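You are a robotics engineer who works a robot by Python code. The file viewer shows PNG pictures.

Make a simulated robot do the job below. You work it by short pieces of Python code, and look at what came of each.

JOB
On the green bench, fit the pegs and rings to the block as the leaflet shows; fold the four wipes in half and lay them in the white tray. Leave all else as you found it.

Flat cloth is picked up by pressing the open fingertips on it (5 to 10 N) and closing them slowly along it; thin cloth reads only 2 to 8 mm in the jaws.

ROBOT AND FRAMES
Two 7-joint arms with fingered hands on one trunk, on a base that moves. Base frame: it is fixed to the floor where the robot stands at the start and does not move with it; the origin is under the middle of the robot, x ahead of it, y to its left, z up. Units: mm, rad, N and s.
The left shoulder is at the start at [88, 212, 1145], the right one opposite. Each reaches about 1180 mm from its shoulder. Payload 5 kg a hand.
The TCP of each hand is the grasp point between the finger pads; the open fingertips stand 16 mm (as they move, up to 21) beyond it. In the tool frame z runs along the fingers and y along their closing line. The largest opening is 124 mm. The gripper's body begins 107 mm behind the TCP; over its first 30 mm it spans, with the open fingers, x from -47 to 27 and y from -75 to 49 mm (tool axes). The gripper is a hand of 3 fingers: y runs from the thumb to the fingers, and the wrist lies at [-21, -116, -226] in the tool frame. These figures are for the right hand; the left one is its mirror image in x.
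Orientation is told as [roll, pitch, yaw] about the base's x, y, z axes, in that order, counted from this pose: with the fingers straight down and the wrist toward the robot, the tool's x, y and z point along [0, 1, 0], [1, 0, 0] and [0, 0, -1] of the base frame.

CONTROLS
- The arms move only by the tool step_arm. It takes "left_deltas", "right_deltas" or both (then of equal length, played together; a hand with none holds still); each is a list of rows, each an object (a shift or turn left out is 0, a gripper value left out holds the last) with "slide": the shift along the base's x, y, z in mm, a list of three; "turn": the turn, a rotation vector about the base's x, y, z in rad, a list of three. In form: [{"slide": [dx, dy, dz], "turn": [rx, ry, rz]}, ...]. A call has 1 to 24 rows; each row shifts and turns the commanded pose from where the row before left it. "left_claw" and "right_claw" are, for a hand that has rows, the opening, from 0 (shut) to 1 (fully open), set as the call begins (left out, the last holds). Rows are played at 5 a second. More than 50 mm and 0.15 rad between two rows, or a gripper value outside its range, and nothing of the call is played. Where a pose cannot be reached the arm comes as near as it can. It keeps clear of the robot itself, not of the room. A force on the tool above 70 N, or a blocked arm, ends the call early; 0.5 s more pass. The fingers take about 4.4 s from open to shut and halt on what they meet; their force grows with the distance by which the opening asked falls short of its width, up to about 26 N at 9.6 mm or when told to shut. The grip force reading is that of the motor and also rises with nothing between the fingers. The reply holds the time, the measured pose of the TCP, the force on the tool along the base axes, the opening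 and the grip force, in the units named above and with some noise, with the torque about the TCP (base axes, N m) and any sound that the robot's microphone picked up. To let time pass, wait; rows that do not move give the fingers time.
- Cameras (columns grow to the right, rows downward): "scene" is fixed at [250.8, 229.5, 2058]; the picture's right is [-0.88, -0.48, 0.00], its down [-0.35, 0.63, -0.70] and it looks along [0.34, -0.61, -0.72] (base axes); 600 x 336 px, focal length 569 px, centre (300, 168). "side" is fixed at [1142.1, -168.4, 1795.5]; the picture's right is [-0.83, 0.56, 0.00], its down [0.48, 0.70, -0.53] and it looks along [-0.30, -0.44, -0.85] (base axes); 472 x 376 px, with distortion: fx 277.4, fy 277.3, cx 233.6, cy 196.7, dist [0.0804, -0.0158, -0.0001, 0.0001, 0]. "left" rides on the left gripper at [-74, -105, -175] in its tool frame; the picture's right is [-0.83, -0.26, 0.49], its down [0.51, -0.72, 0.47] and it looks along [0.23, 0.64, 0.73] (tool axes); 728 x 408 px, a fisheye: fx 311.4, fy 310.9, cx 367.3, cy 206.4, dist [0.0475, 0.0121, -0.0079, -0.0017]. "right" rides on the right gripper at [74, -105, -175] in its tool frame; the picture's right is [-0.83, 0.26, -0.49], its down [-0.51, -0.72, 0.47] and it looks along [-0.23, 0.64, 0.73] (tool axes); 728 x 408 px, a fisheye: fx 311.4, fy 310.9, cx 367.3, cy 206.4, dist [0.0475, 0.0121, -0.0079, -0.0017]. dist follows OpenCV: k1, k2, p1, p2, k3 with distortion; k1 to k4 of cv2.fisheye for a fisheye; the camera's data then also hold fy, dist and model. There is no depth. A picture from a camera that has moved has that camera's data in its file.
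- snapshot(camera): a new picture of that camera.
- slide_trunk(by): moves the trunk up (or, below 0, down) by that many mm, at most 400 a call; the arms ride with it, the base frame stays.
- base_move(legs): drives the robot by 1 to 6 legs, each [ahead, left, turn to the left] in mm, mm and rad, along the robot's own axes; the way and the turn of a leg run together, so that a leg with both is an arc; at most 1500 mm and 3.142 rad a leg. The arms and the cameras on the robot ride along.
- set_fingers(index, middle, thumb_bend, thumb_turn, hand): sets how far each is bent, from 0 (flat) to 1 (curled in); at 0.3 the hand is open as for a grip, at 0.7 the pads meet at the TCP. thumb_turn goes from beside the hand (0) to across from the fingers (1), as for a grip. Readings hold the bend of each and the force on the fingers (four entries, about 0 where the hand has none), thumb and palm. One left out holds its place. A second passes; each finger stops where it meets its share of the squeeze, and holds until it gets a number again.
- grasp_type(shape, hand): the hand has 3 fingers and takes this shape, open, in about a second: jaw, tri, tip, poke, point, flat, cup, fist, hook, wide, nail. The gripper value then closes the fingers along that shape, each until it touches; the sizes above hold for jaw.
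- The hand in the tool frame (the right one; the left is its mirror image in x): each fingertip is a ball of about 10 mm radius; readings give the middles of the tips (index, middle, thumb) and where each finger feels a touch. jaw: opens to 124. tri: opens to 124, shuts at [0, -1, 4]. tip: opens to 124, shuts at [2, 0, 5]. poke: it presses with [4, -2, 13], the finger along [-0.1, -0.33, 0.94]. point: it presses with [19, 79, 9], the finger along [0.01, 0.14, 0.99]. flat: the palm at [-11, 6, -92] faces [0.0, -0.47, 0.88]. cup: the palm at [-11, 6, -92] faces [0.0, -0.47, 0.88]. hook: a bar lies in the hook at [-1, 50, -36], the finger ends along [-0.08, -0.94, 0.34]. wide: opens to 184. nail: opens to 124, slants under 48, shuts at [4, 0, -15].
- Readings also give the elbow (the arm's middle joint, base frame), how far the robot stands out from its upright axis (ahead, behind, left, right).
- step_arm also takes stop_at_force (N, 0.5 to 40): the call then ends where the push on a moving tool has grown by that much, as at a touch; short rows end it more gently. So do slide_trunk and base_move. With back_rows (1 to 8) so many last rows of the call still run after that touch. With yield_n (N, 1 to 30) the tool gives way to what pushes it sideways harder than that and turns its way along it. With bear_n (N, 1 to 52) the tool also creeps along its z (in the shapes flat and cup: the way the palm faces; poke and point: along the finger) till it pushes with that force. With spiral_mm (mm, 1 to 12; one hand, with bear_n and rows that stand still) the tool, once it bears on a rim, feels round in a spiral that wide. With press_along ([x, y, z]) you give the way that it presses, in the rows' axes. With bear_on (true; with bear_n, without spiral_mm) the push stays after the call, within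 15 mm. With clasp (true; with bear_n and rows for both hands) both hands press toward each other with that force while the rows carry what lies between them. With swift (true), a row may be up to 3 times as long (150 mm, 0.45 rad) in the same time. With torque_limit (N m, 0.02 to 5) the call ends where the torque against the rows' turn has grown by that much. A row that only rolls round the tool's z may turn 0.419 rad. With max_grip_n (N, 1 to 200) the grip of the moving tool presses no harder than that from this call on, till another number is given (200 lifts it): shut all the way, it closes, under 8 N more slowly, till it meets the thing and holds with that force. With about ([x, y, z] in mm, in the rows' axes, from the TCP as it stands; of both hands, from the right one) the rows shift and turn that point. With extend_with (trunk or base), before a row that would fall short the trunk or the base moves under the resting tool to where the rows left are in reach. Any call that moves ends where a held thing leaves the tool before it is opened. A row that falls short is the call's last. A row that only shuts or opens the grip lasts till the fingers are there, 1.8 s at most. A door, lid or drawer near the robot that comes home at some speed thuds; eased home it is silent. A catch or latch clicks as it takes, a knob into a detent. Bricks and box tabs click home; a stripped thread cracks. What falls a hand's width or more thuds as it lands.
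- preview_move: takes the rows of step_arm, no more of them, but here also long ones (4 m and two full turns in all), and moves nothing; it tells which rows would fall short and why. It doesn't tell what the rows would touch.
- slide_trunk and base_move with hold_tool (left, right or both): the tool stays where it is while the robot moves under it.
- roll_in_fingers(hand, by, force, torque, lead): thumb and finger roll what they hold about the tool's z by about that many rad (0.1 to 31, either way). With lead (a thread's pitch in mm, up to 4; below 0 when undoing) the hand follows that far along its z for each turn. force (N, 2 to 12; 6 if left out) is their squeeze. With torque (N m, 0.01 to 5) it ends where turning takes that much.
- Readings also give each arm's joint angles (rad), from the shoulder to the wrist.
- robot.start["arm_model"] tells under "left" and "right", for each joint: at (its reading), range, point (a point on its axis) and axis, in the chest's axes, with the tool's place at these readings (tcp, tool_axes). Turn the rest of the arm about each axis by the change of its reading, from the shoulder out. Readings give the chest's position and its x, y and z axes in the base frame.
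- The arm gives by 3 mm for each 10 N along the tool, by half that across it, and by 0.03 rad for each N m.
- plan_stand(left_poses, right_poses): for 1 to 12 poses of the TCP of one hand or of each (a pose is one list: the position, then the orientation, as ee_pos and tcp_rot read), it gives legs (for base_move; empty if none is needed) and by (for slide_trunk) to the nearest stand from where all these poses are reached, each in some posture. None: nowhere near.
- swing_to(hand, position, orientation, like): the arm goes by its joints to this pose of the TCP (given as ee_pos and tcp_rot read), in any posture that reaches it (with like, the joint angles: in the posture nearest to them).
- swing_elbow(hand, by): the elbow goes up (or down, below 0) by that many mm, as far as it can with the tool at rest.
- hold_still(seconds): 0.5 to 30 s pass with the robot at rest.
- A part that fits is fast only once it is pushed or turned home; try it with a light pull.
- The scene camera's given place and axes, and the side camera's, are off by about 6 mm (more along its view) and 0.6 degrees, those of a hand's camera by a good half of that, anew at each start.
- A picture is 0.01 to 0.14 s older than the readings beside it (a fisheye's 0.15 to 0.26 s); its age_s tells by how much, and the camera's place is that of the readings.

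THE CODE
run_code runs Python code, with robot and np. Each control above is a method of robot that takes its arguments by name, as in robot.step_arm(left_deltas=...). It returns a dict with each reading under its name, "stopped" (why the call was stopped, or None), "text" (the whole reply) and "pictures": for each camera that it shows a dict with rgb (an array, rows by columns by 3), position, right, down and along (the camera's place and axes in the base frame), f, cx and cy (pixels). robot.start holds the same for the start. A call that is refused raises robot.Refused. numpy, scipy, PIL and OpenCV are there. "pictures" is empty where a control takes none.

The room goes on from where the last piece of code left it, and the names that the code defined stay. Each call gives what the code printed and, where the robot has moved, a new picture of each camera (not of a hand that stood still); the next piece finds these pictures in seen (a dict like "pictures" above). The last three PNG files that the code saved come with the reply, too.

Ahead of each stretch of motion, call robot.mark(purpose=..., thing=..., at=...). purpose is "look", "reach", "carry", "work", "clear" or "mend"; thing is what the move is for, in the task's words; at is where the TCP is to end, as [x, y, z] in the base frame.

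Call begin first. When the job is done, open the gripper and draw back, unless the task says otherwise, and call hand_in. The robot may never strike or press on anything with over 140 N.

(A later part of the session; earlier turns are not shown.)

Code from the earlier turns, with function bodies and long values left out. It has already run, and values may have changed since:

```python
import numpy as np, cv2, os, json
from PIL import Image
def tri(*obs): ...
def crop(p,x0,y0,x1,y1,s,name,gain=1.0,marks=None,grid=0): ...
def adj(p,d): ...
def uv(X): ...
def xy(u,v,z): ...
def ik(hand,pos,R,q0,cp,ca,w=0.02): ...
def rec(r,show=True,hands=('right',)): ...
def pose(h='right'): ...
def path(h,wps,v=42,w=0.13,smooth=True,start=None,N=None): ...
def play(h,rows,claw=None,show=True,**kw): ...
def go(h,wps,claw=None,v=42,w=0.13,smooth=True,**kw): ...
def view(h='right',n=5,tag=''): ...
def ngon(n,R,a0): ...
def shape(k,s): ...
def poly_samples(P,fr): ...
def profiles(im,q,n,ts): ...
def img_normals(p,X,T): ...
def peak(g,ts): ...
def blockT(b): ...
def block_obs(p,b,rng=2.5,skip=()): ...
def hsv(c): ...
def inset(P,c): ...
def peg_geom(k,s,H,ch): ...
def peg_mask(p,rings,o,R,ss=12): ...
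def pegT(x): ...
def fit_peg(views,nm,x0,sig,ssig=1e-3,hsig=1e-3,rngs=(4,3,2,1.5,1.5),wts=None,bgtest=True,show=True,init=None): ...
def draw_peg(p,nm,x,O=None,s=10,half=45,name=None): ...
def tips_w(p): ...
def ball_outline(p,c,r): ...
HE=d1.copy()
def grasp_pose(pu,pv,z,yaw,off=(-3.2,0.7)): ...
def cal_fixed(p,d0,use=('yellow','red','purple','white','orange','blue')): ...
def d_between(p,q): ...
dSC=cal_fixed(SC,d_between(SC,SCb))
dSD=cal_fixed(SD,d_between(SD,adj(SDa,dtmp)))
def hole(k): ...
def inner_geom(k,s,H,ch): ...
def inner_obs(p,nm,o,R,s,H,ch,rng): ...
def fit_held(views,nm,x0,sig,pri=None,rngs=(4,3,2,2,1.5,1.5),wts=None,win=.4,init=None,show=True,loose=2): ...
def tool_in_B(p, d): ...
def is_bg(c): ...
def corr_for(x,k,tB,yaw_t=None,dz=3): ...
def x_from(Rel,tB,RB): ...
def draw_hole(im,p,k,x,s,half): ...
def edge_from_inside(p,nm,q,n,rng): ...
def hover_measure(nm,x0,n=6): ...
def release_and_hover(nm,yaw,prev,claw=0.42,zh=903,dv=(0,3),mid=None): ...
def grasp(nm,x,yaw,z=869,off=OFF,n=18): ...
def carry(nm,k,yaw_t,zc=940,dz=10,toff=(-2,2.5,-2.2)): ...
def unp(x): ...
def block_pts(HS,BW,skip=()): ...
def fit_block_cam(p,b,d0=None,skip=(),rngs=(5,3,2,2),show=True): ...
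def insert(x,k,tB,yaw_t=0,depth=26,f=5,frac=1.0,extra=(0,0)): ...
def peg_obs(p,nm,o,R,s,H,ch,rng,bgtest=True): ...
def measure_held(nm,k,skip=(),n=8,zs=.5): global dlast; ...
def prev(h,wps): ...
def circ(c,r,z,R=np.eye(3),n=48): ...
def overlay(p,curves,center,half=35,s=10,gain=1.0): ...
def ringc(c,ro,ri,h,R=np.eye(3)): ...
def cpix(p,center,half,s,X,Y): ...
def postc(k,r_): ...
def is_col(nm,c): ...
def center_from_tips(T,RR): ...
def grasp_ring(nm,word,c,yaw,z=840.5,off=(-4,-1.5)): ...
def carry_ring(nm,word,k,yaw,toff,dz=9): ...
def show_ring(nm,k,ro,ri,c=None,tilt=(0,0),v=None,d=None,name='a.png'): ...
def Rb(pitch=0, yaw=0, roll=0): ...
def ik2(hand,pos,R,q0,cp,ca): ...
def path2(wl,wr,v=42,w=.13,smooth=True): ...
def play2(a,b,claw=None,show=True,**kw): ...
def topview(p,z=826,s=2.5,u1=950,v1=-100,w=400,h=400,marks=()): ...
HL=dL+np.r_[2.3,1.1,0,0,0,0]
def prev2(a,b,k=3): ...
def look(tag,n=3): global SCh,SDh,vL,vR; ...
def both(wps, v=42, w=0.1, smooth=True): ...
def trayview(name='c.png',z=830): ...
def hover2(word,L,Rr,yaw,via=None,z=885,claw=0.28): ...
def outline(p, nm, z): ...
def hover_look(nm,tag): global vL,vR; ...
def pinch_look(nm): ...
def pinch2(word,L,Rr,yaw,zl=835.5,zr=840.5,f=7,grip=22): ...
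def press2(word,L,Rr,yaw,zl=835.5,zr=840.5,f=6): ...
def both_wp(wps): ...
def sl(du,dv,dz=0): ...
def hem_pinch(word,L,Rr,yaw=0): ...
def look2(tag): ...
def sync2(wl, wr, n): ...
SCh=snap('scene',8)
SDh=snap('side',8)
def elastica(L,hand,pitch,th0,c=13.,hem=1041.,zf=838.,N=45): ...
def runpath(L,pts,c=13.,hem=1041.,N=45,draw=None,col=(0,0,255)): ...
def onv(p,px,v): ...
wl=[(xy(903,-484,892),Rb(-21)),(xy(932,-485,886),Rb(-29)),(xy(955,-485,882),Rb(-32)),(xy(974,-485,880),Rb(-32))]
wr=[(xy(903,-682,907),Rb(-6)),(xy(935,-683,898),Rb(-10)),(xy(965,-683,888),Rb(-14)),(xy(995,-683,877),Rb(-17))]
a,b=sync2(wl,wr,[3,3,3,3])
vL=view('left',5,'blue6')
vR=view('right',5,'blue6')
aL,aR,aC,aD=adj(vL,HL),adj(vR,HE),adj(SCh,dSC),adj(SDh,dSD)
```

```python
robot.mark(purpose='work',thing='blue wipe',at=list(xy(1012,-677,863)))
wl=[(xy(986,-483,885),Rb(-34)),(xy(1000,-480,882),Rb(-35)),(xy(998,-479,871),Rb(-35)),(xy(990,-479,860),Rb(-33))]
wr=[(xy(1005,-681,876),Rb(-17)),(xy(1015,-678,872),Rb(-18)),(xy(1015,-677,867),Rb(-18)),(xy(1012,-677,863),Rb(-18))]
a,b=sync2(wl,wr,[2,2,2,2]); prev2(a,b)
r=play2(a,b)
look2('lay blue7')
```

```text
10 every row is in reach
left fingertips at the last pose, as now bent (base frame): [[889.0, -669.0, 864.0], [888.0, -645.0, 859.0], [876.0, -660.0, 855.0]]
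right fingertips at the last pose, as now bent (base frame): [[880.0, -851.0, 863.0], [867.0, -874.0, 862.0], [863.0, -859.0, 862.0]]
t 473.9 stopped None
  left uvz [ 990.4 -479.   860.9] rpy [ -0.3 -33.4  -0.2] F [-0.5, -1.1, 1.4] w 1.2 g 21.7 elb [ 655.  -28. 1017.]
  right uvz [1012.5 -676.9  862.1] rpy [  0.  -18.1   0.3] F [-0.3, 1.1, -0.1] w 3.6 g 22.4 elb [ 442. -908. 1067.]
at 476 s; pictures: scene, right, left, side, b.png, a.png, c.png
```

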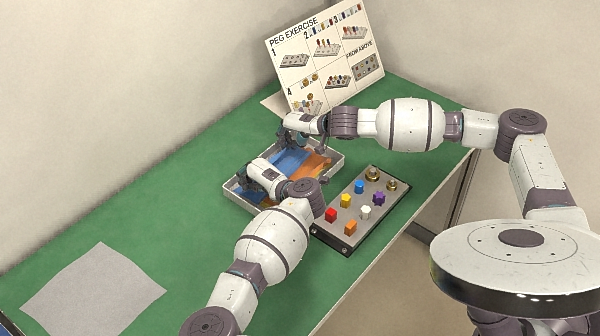

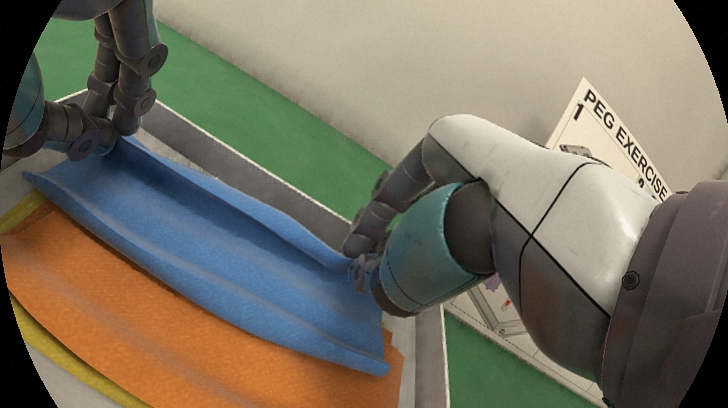

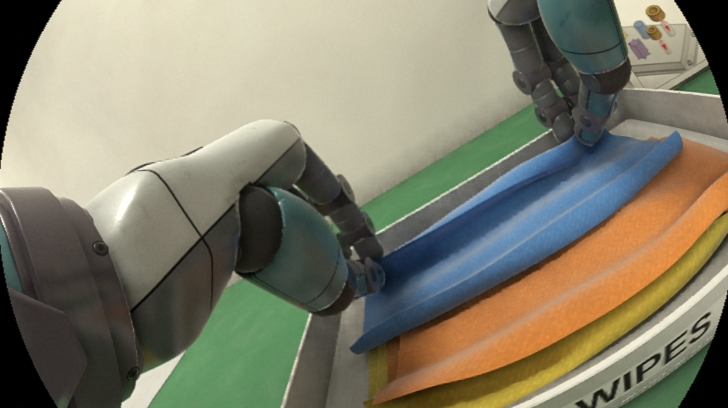

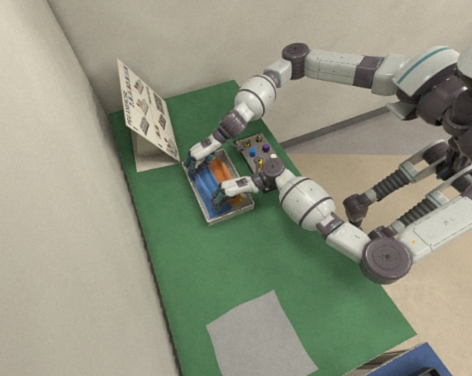

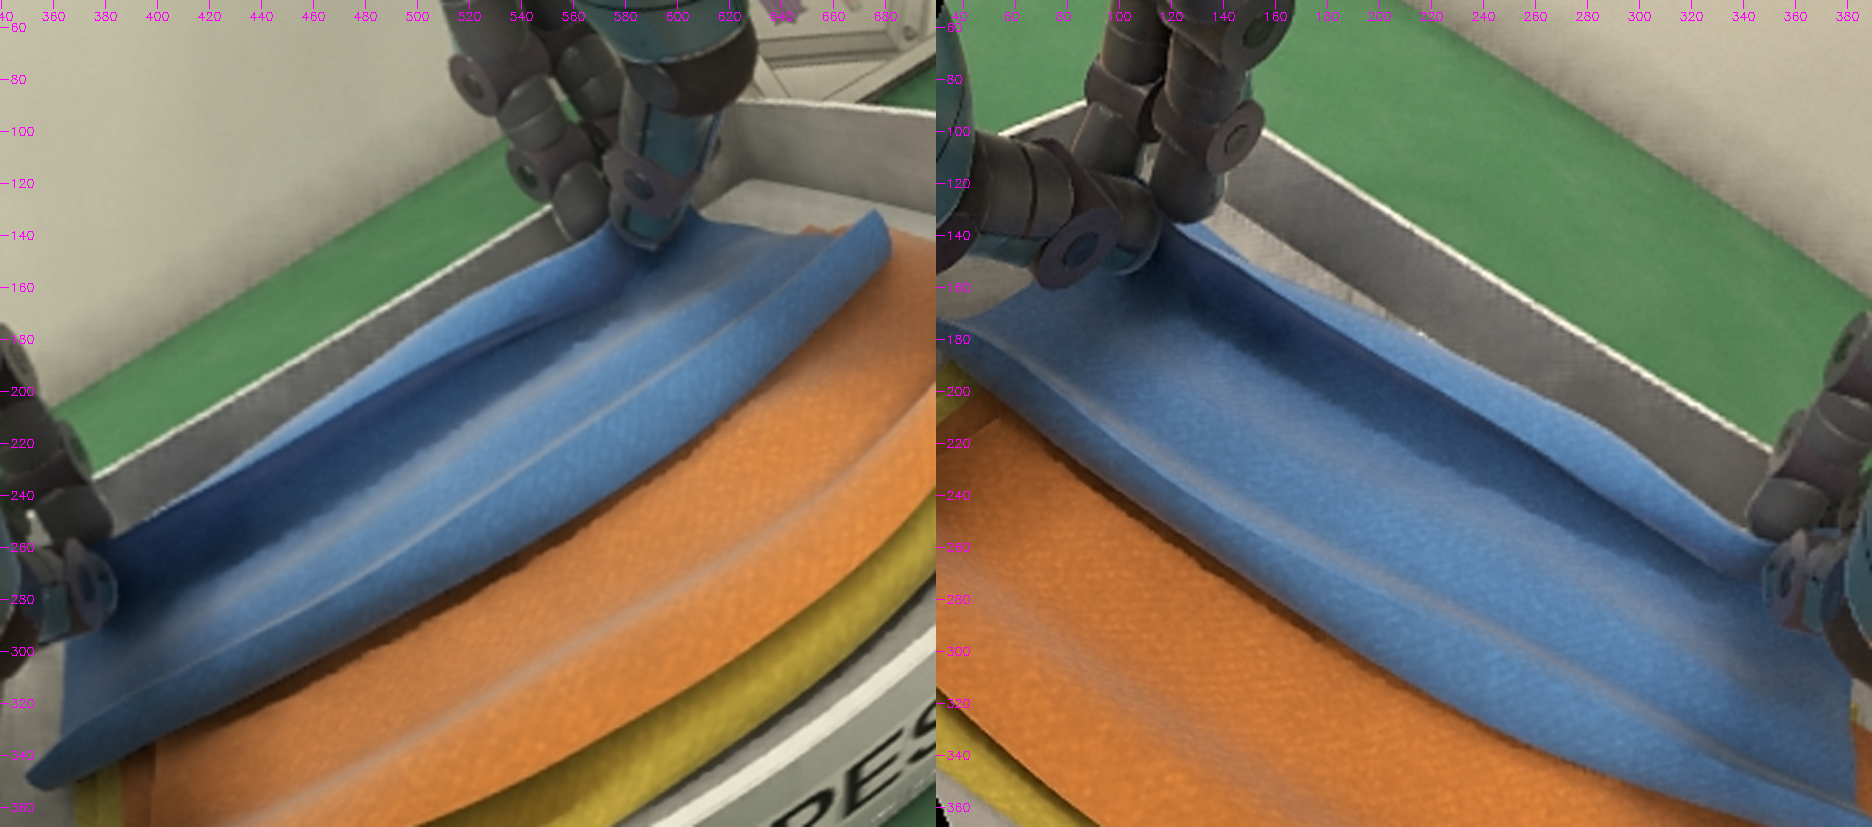

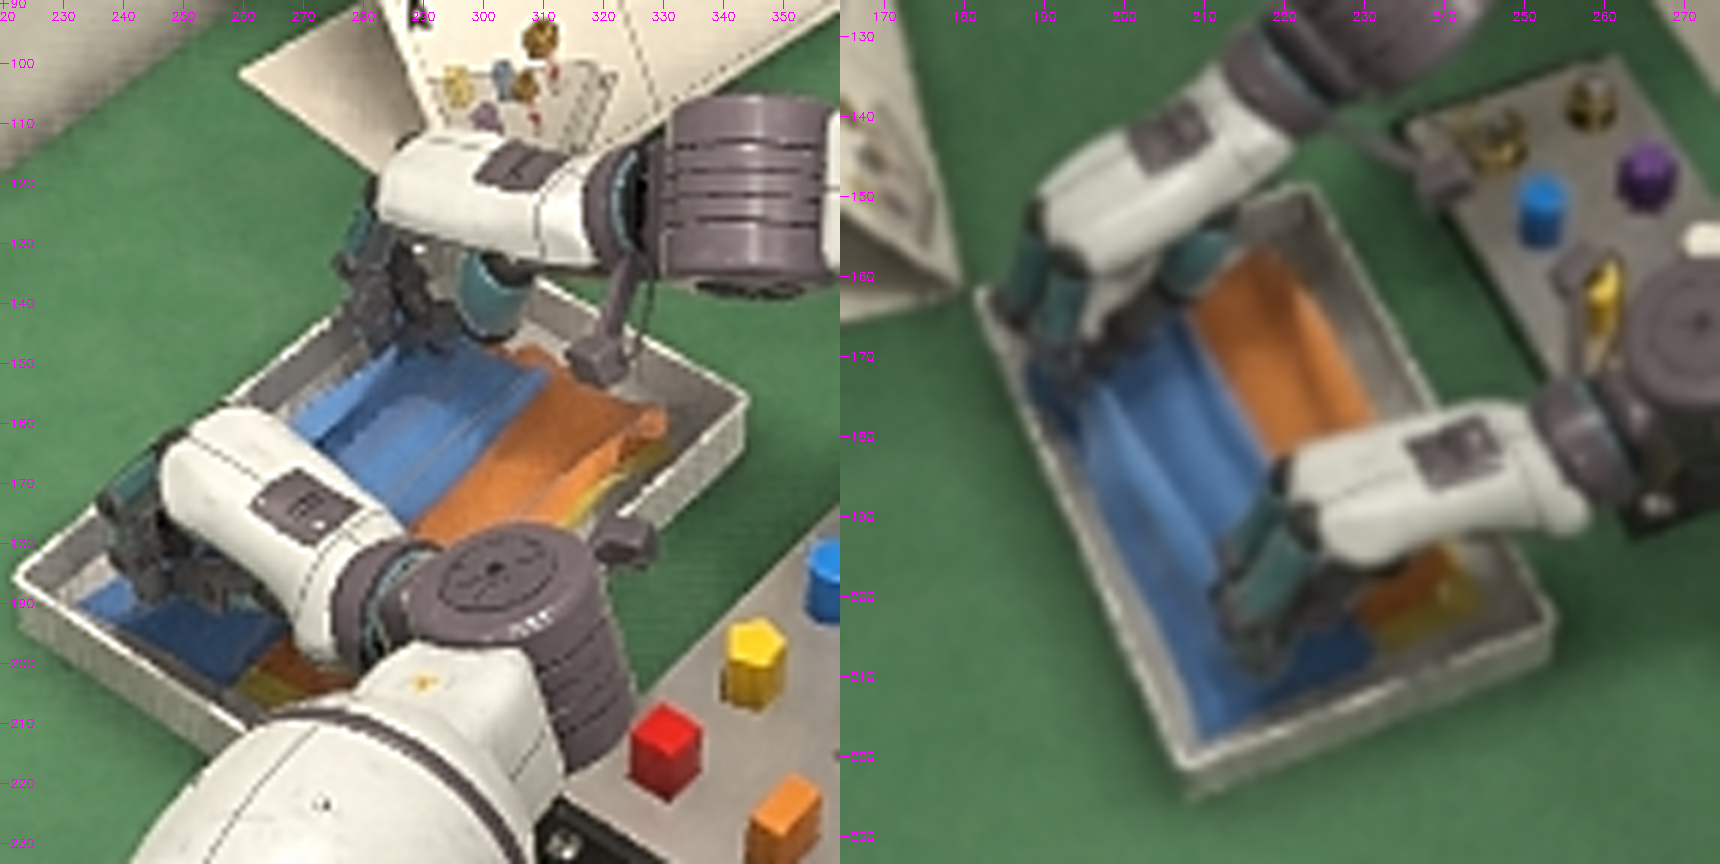

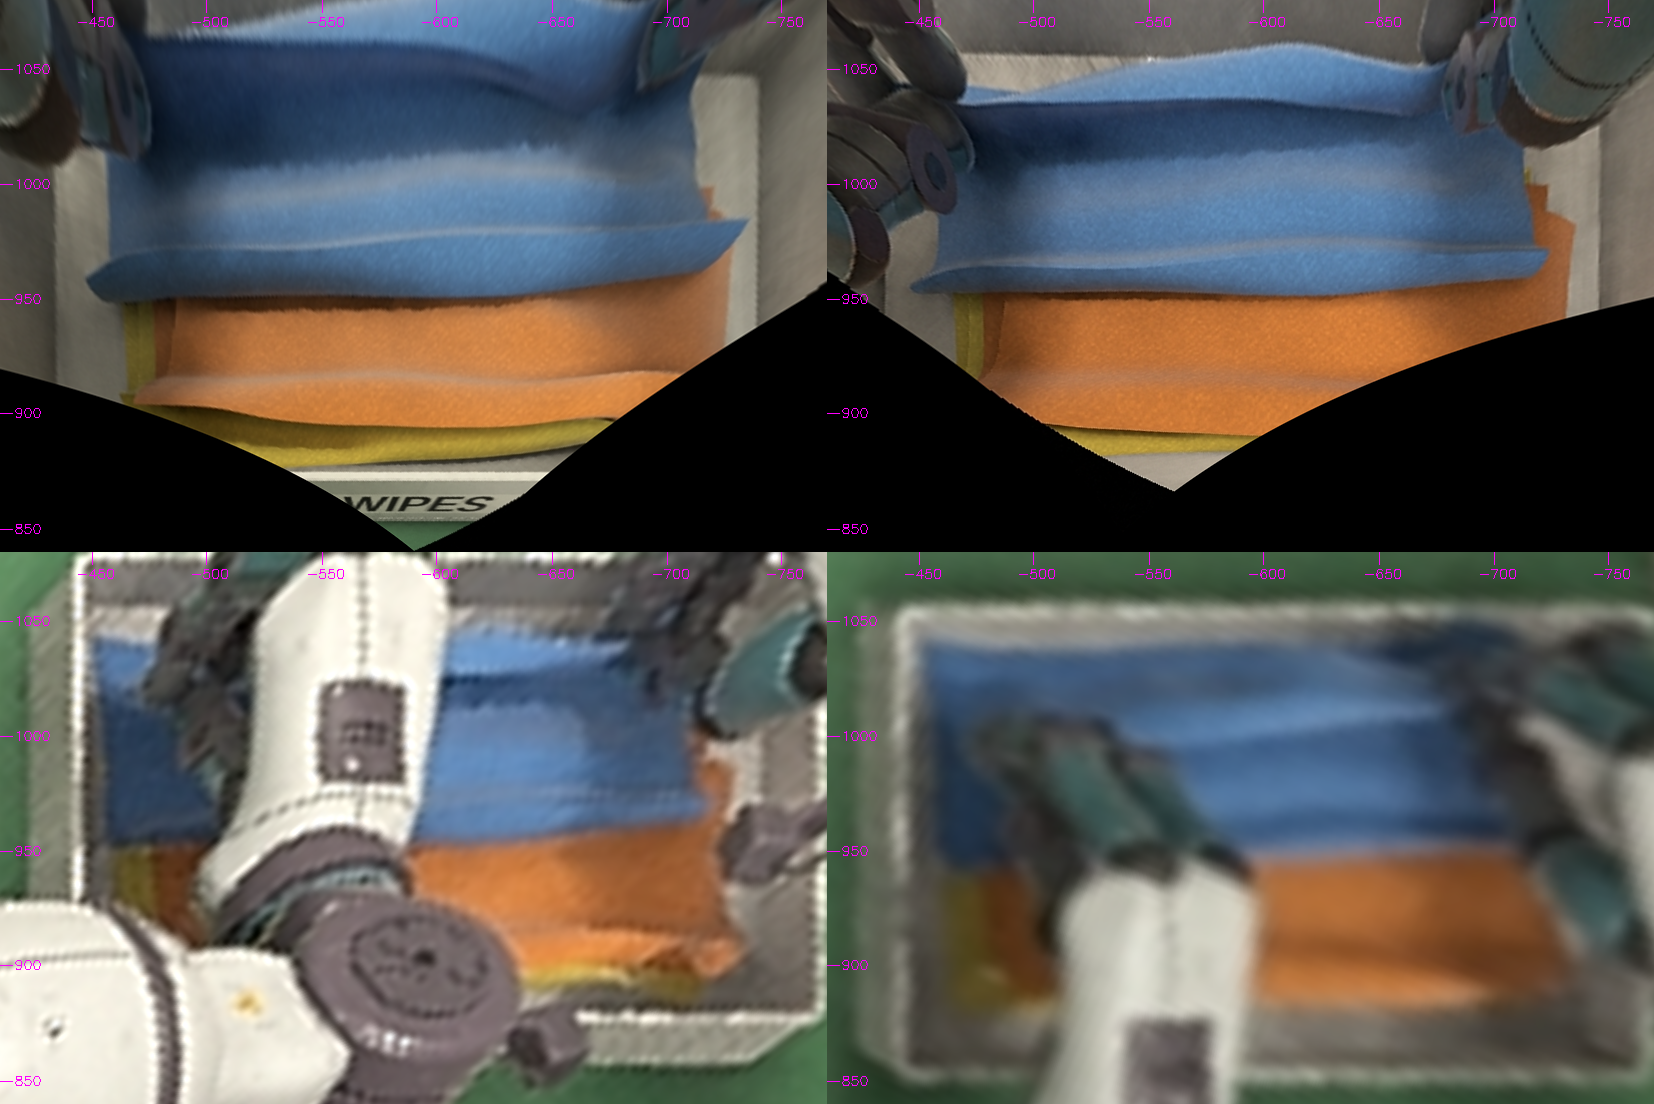

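```python
robot.mark(purpose='mend',thing='blue wipe',at=list(xy(1018,-675,879)))
wl=[(xy(965,-481,895),Rb(-26)),(xy(920,-483,908),Rb(-18)),(xy(888,-484,902),Rb(-12)),(xy(887,-484,890),Rb(-12)),(xy(902,-484,889),Rb(-20)),(xy(930,-484,884),Rb(-25)),(xy(956,-484,882),Rb(-25))]
wr=[(xy(985,-678,925),Rb(-9)),(xy(930,-680,950),Rb(-2)),(xy(884,-681,934),Rb(4)),(xy(884,-681,906),Rb(9)),(xy(914,-680,888),Rb(13)),(xy(965,-678,882),Rb(15)),(xy(1018,-675,879),Rb(15))]
a,b=sync2(wl,wr,[3,3,3,3,3,4,5]); prev2(a,b,k=2)
```

```text
26 every row is in reach
left fingertips at the last pose, as now bent (base frame): [[855.0, -667.0, 883.0], [853.0, -644.0, 879.0], [841.0, -659.0, 877.0]]
right fingertips at the last pose, as now bent (base frame): [[884.0, -850.0, 872.0], [871.0, -873.0, 876.0], [869.0, -858.0, 880.0]]
at 476 s; pictures: scene, side
```

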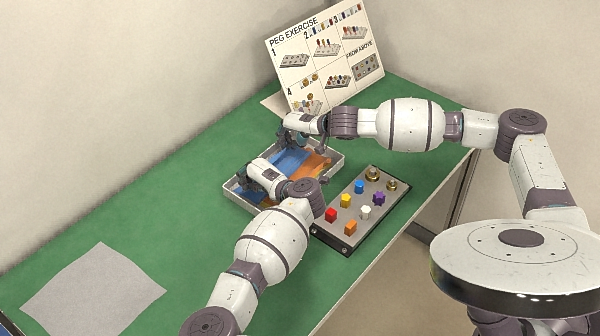

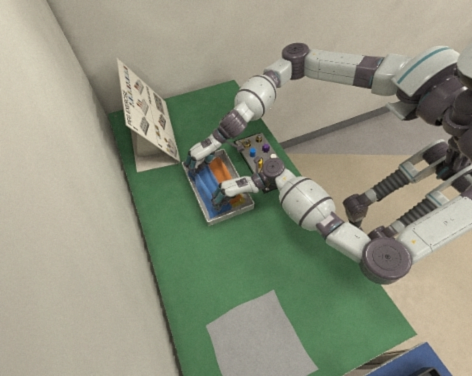

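```python
a,b=sync2(wl[:4],wr[:4],[3,3,3,3])
r=play2(a,b)
look2('lay blue8')
```

```text
t 479.1 stopped None
  left uvz [ 886.6 -484.3  889.3] rpy [  0.2 -12.1  -0. ] F [-0.8, -1.0, 1.6] w 1.2 g 22.0 elb [ 662.  -28. 1039.]
  right uvz [ 884.  -681.5  906.6] rpy [-0.2  8.6 -0.5] F [0.1, 1.1, 0.1] w 3.6 g 21.7 elb [ 422. -925. 1112.]
at 479 s; pictures: scene, right, left, side, b.png, a.png, c.png
```

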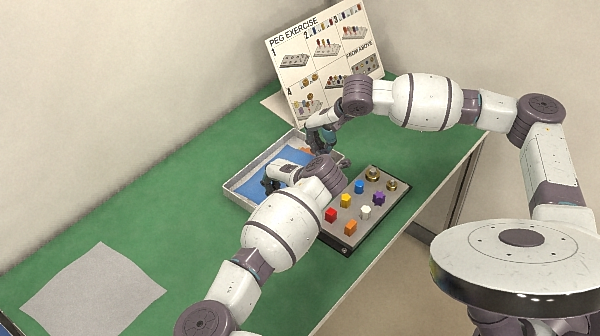

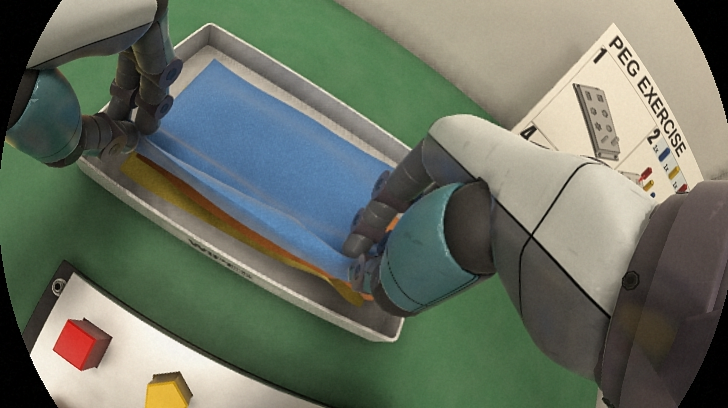

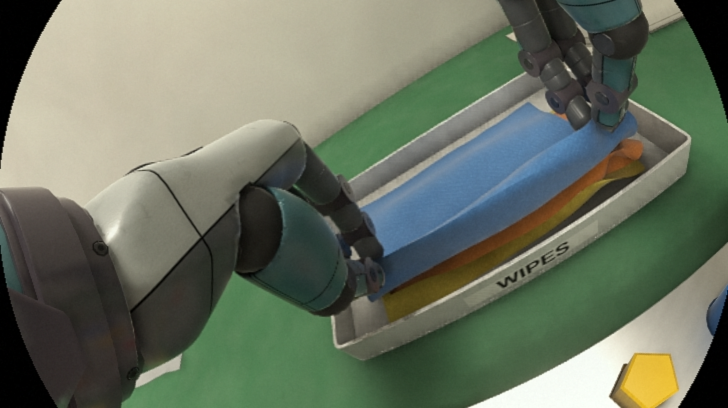

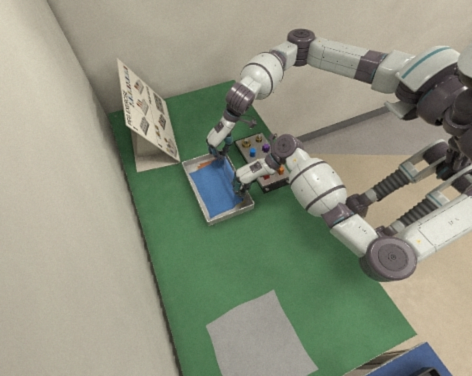

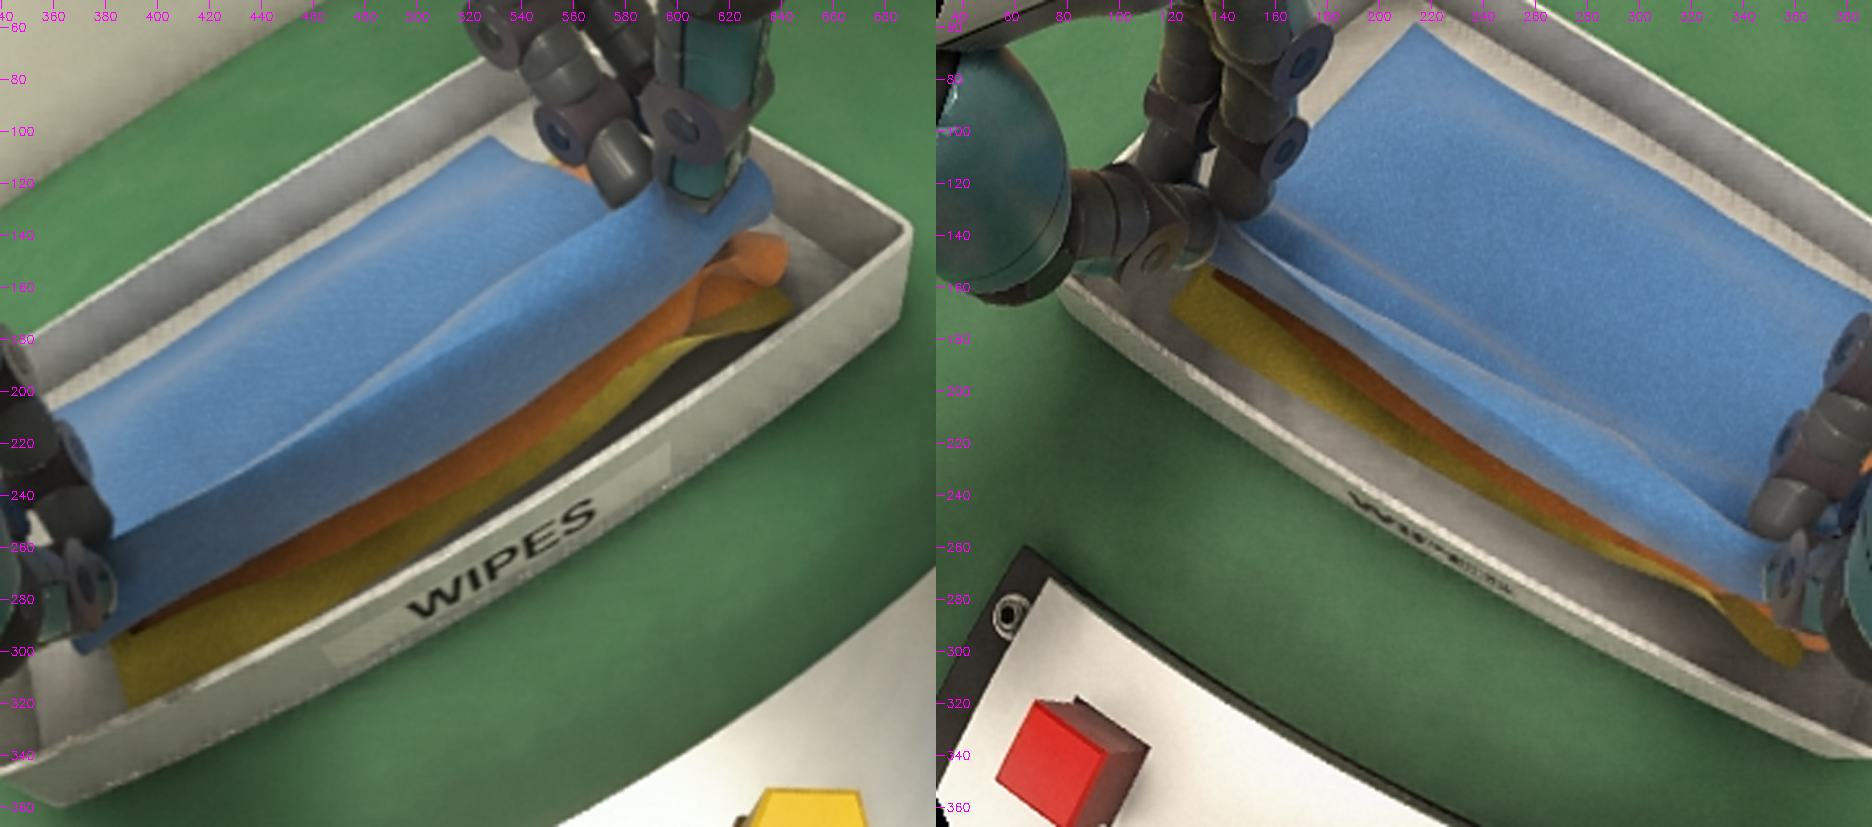

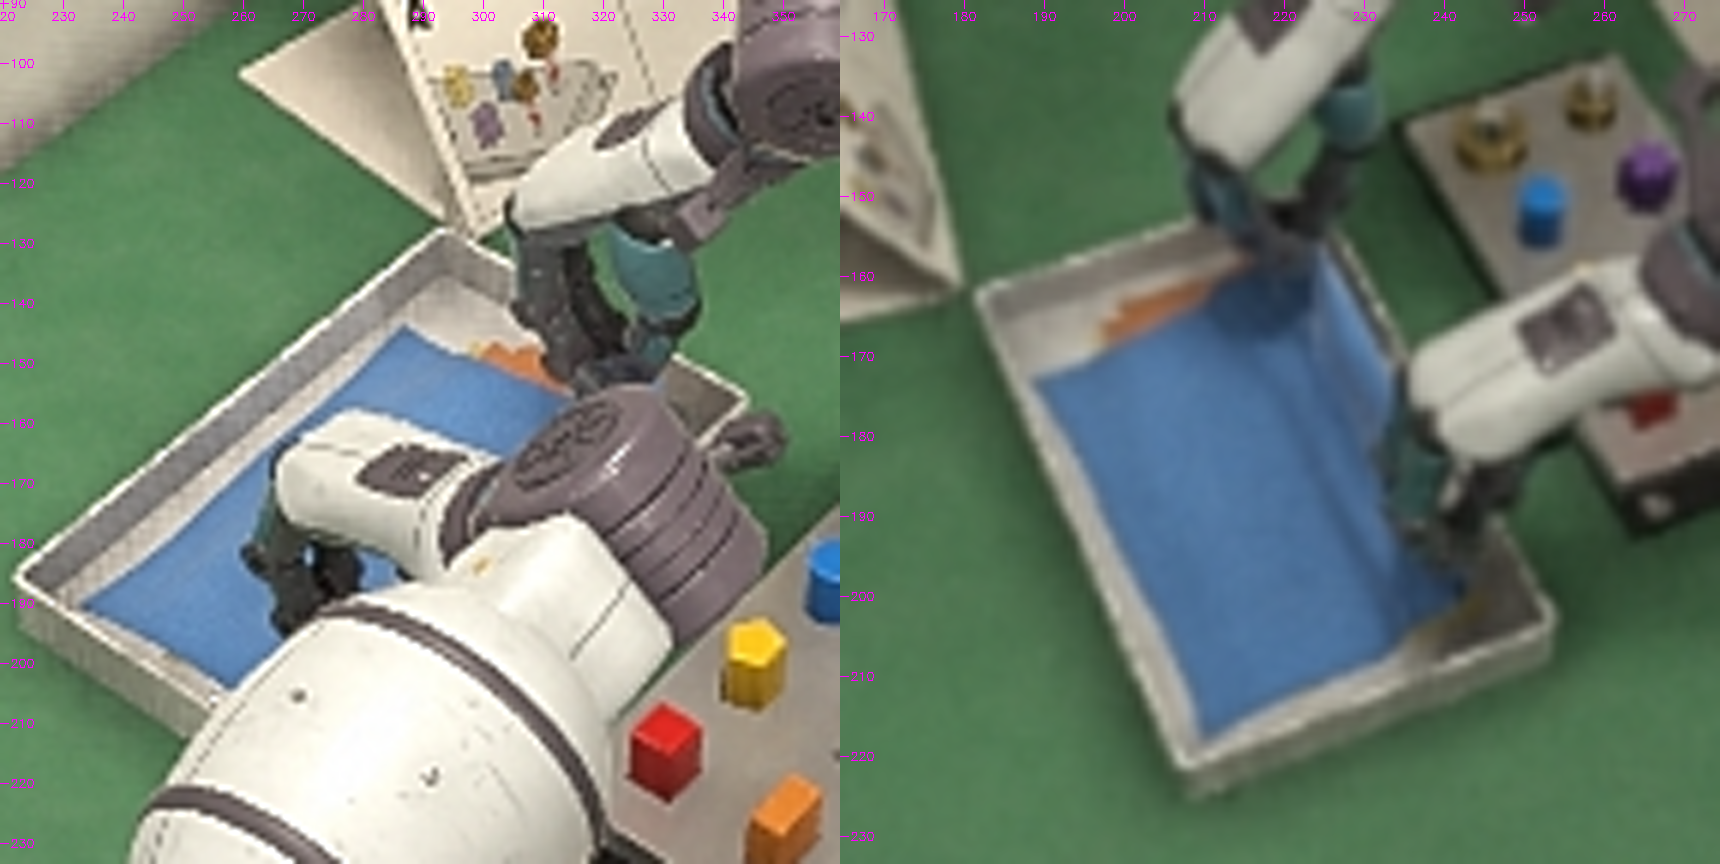

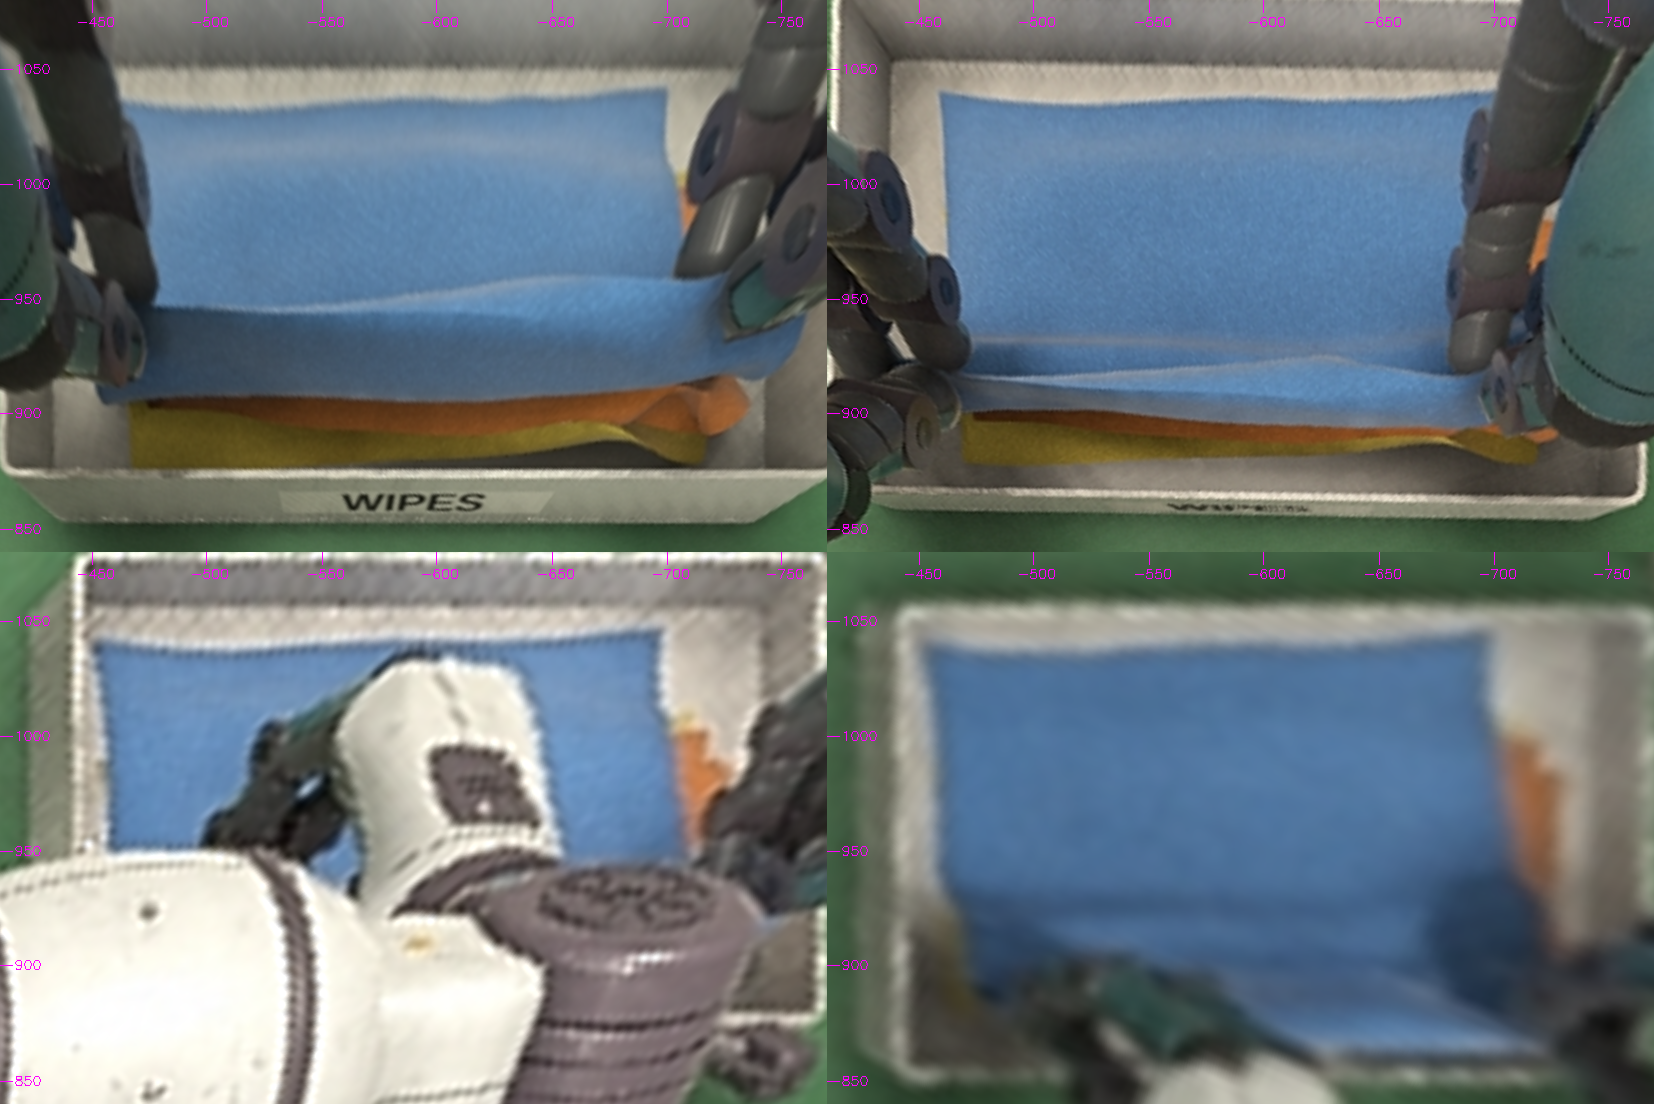

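```python
robot.mark(purpose='work',thing='blue wipe',at=list(xy(992,-676,880)))
wl=[(xy(900,-484,889),Rb(-19)),(xy(924,-484,884),Rb(-24)),(xy(944,-484,882),Rb(-25))]
wr=[(xy(912,-680,888),Rb(13)),(xy(955,-678,882),Rb(15)),(xy(992,-676,880),Rb(15))]
a,b=sync2(wl,wr,[3,4,4])
r=play2(a,b)
look2('lay blue9')
```

```text
t 482.1 stopped None
  left uvz [ 943.9 -483.6  882.4] rpy [ -0.3 -24.7   0.2] F [-0.5, -1.4, 1.4] w 1.2 g 21.8 elb [ 659.  -28. 1031.]
  right uvz [ 992.  -675.8  879.9] rpy [ 0.  15.1  0.4] F [-0.2, 1.5, 0.3] w 3.6 g 22.7 elb [ 524. -852. 1102.]
at 487 s; pictures: scene, right, left, side, b.png, a.png, c.png
```

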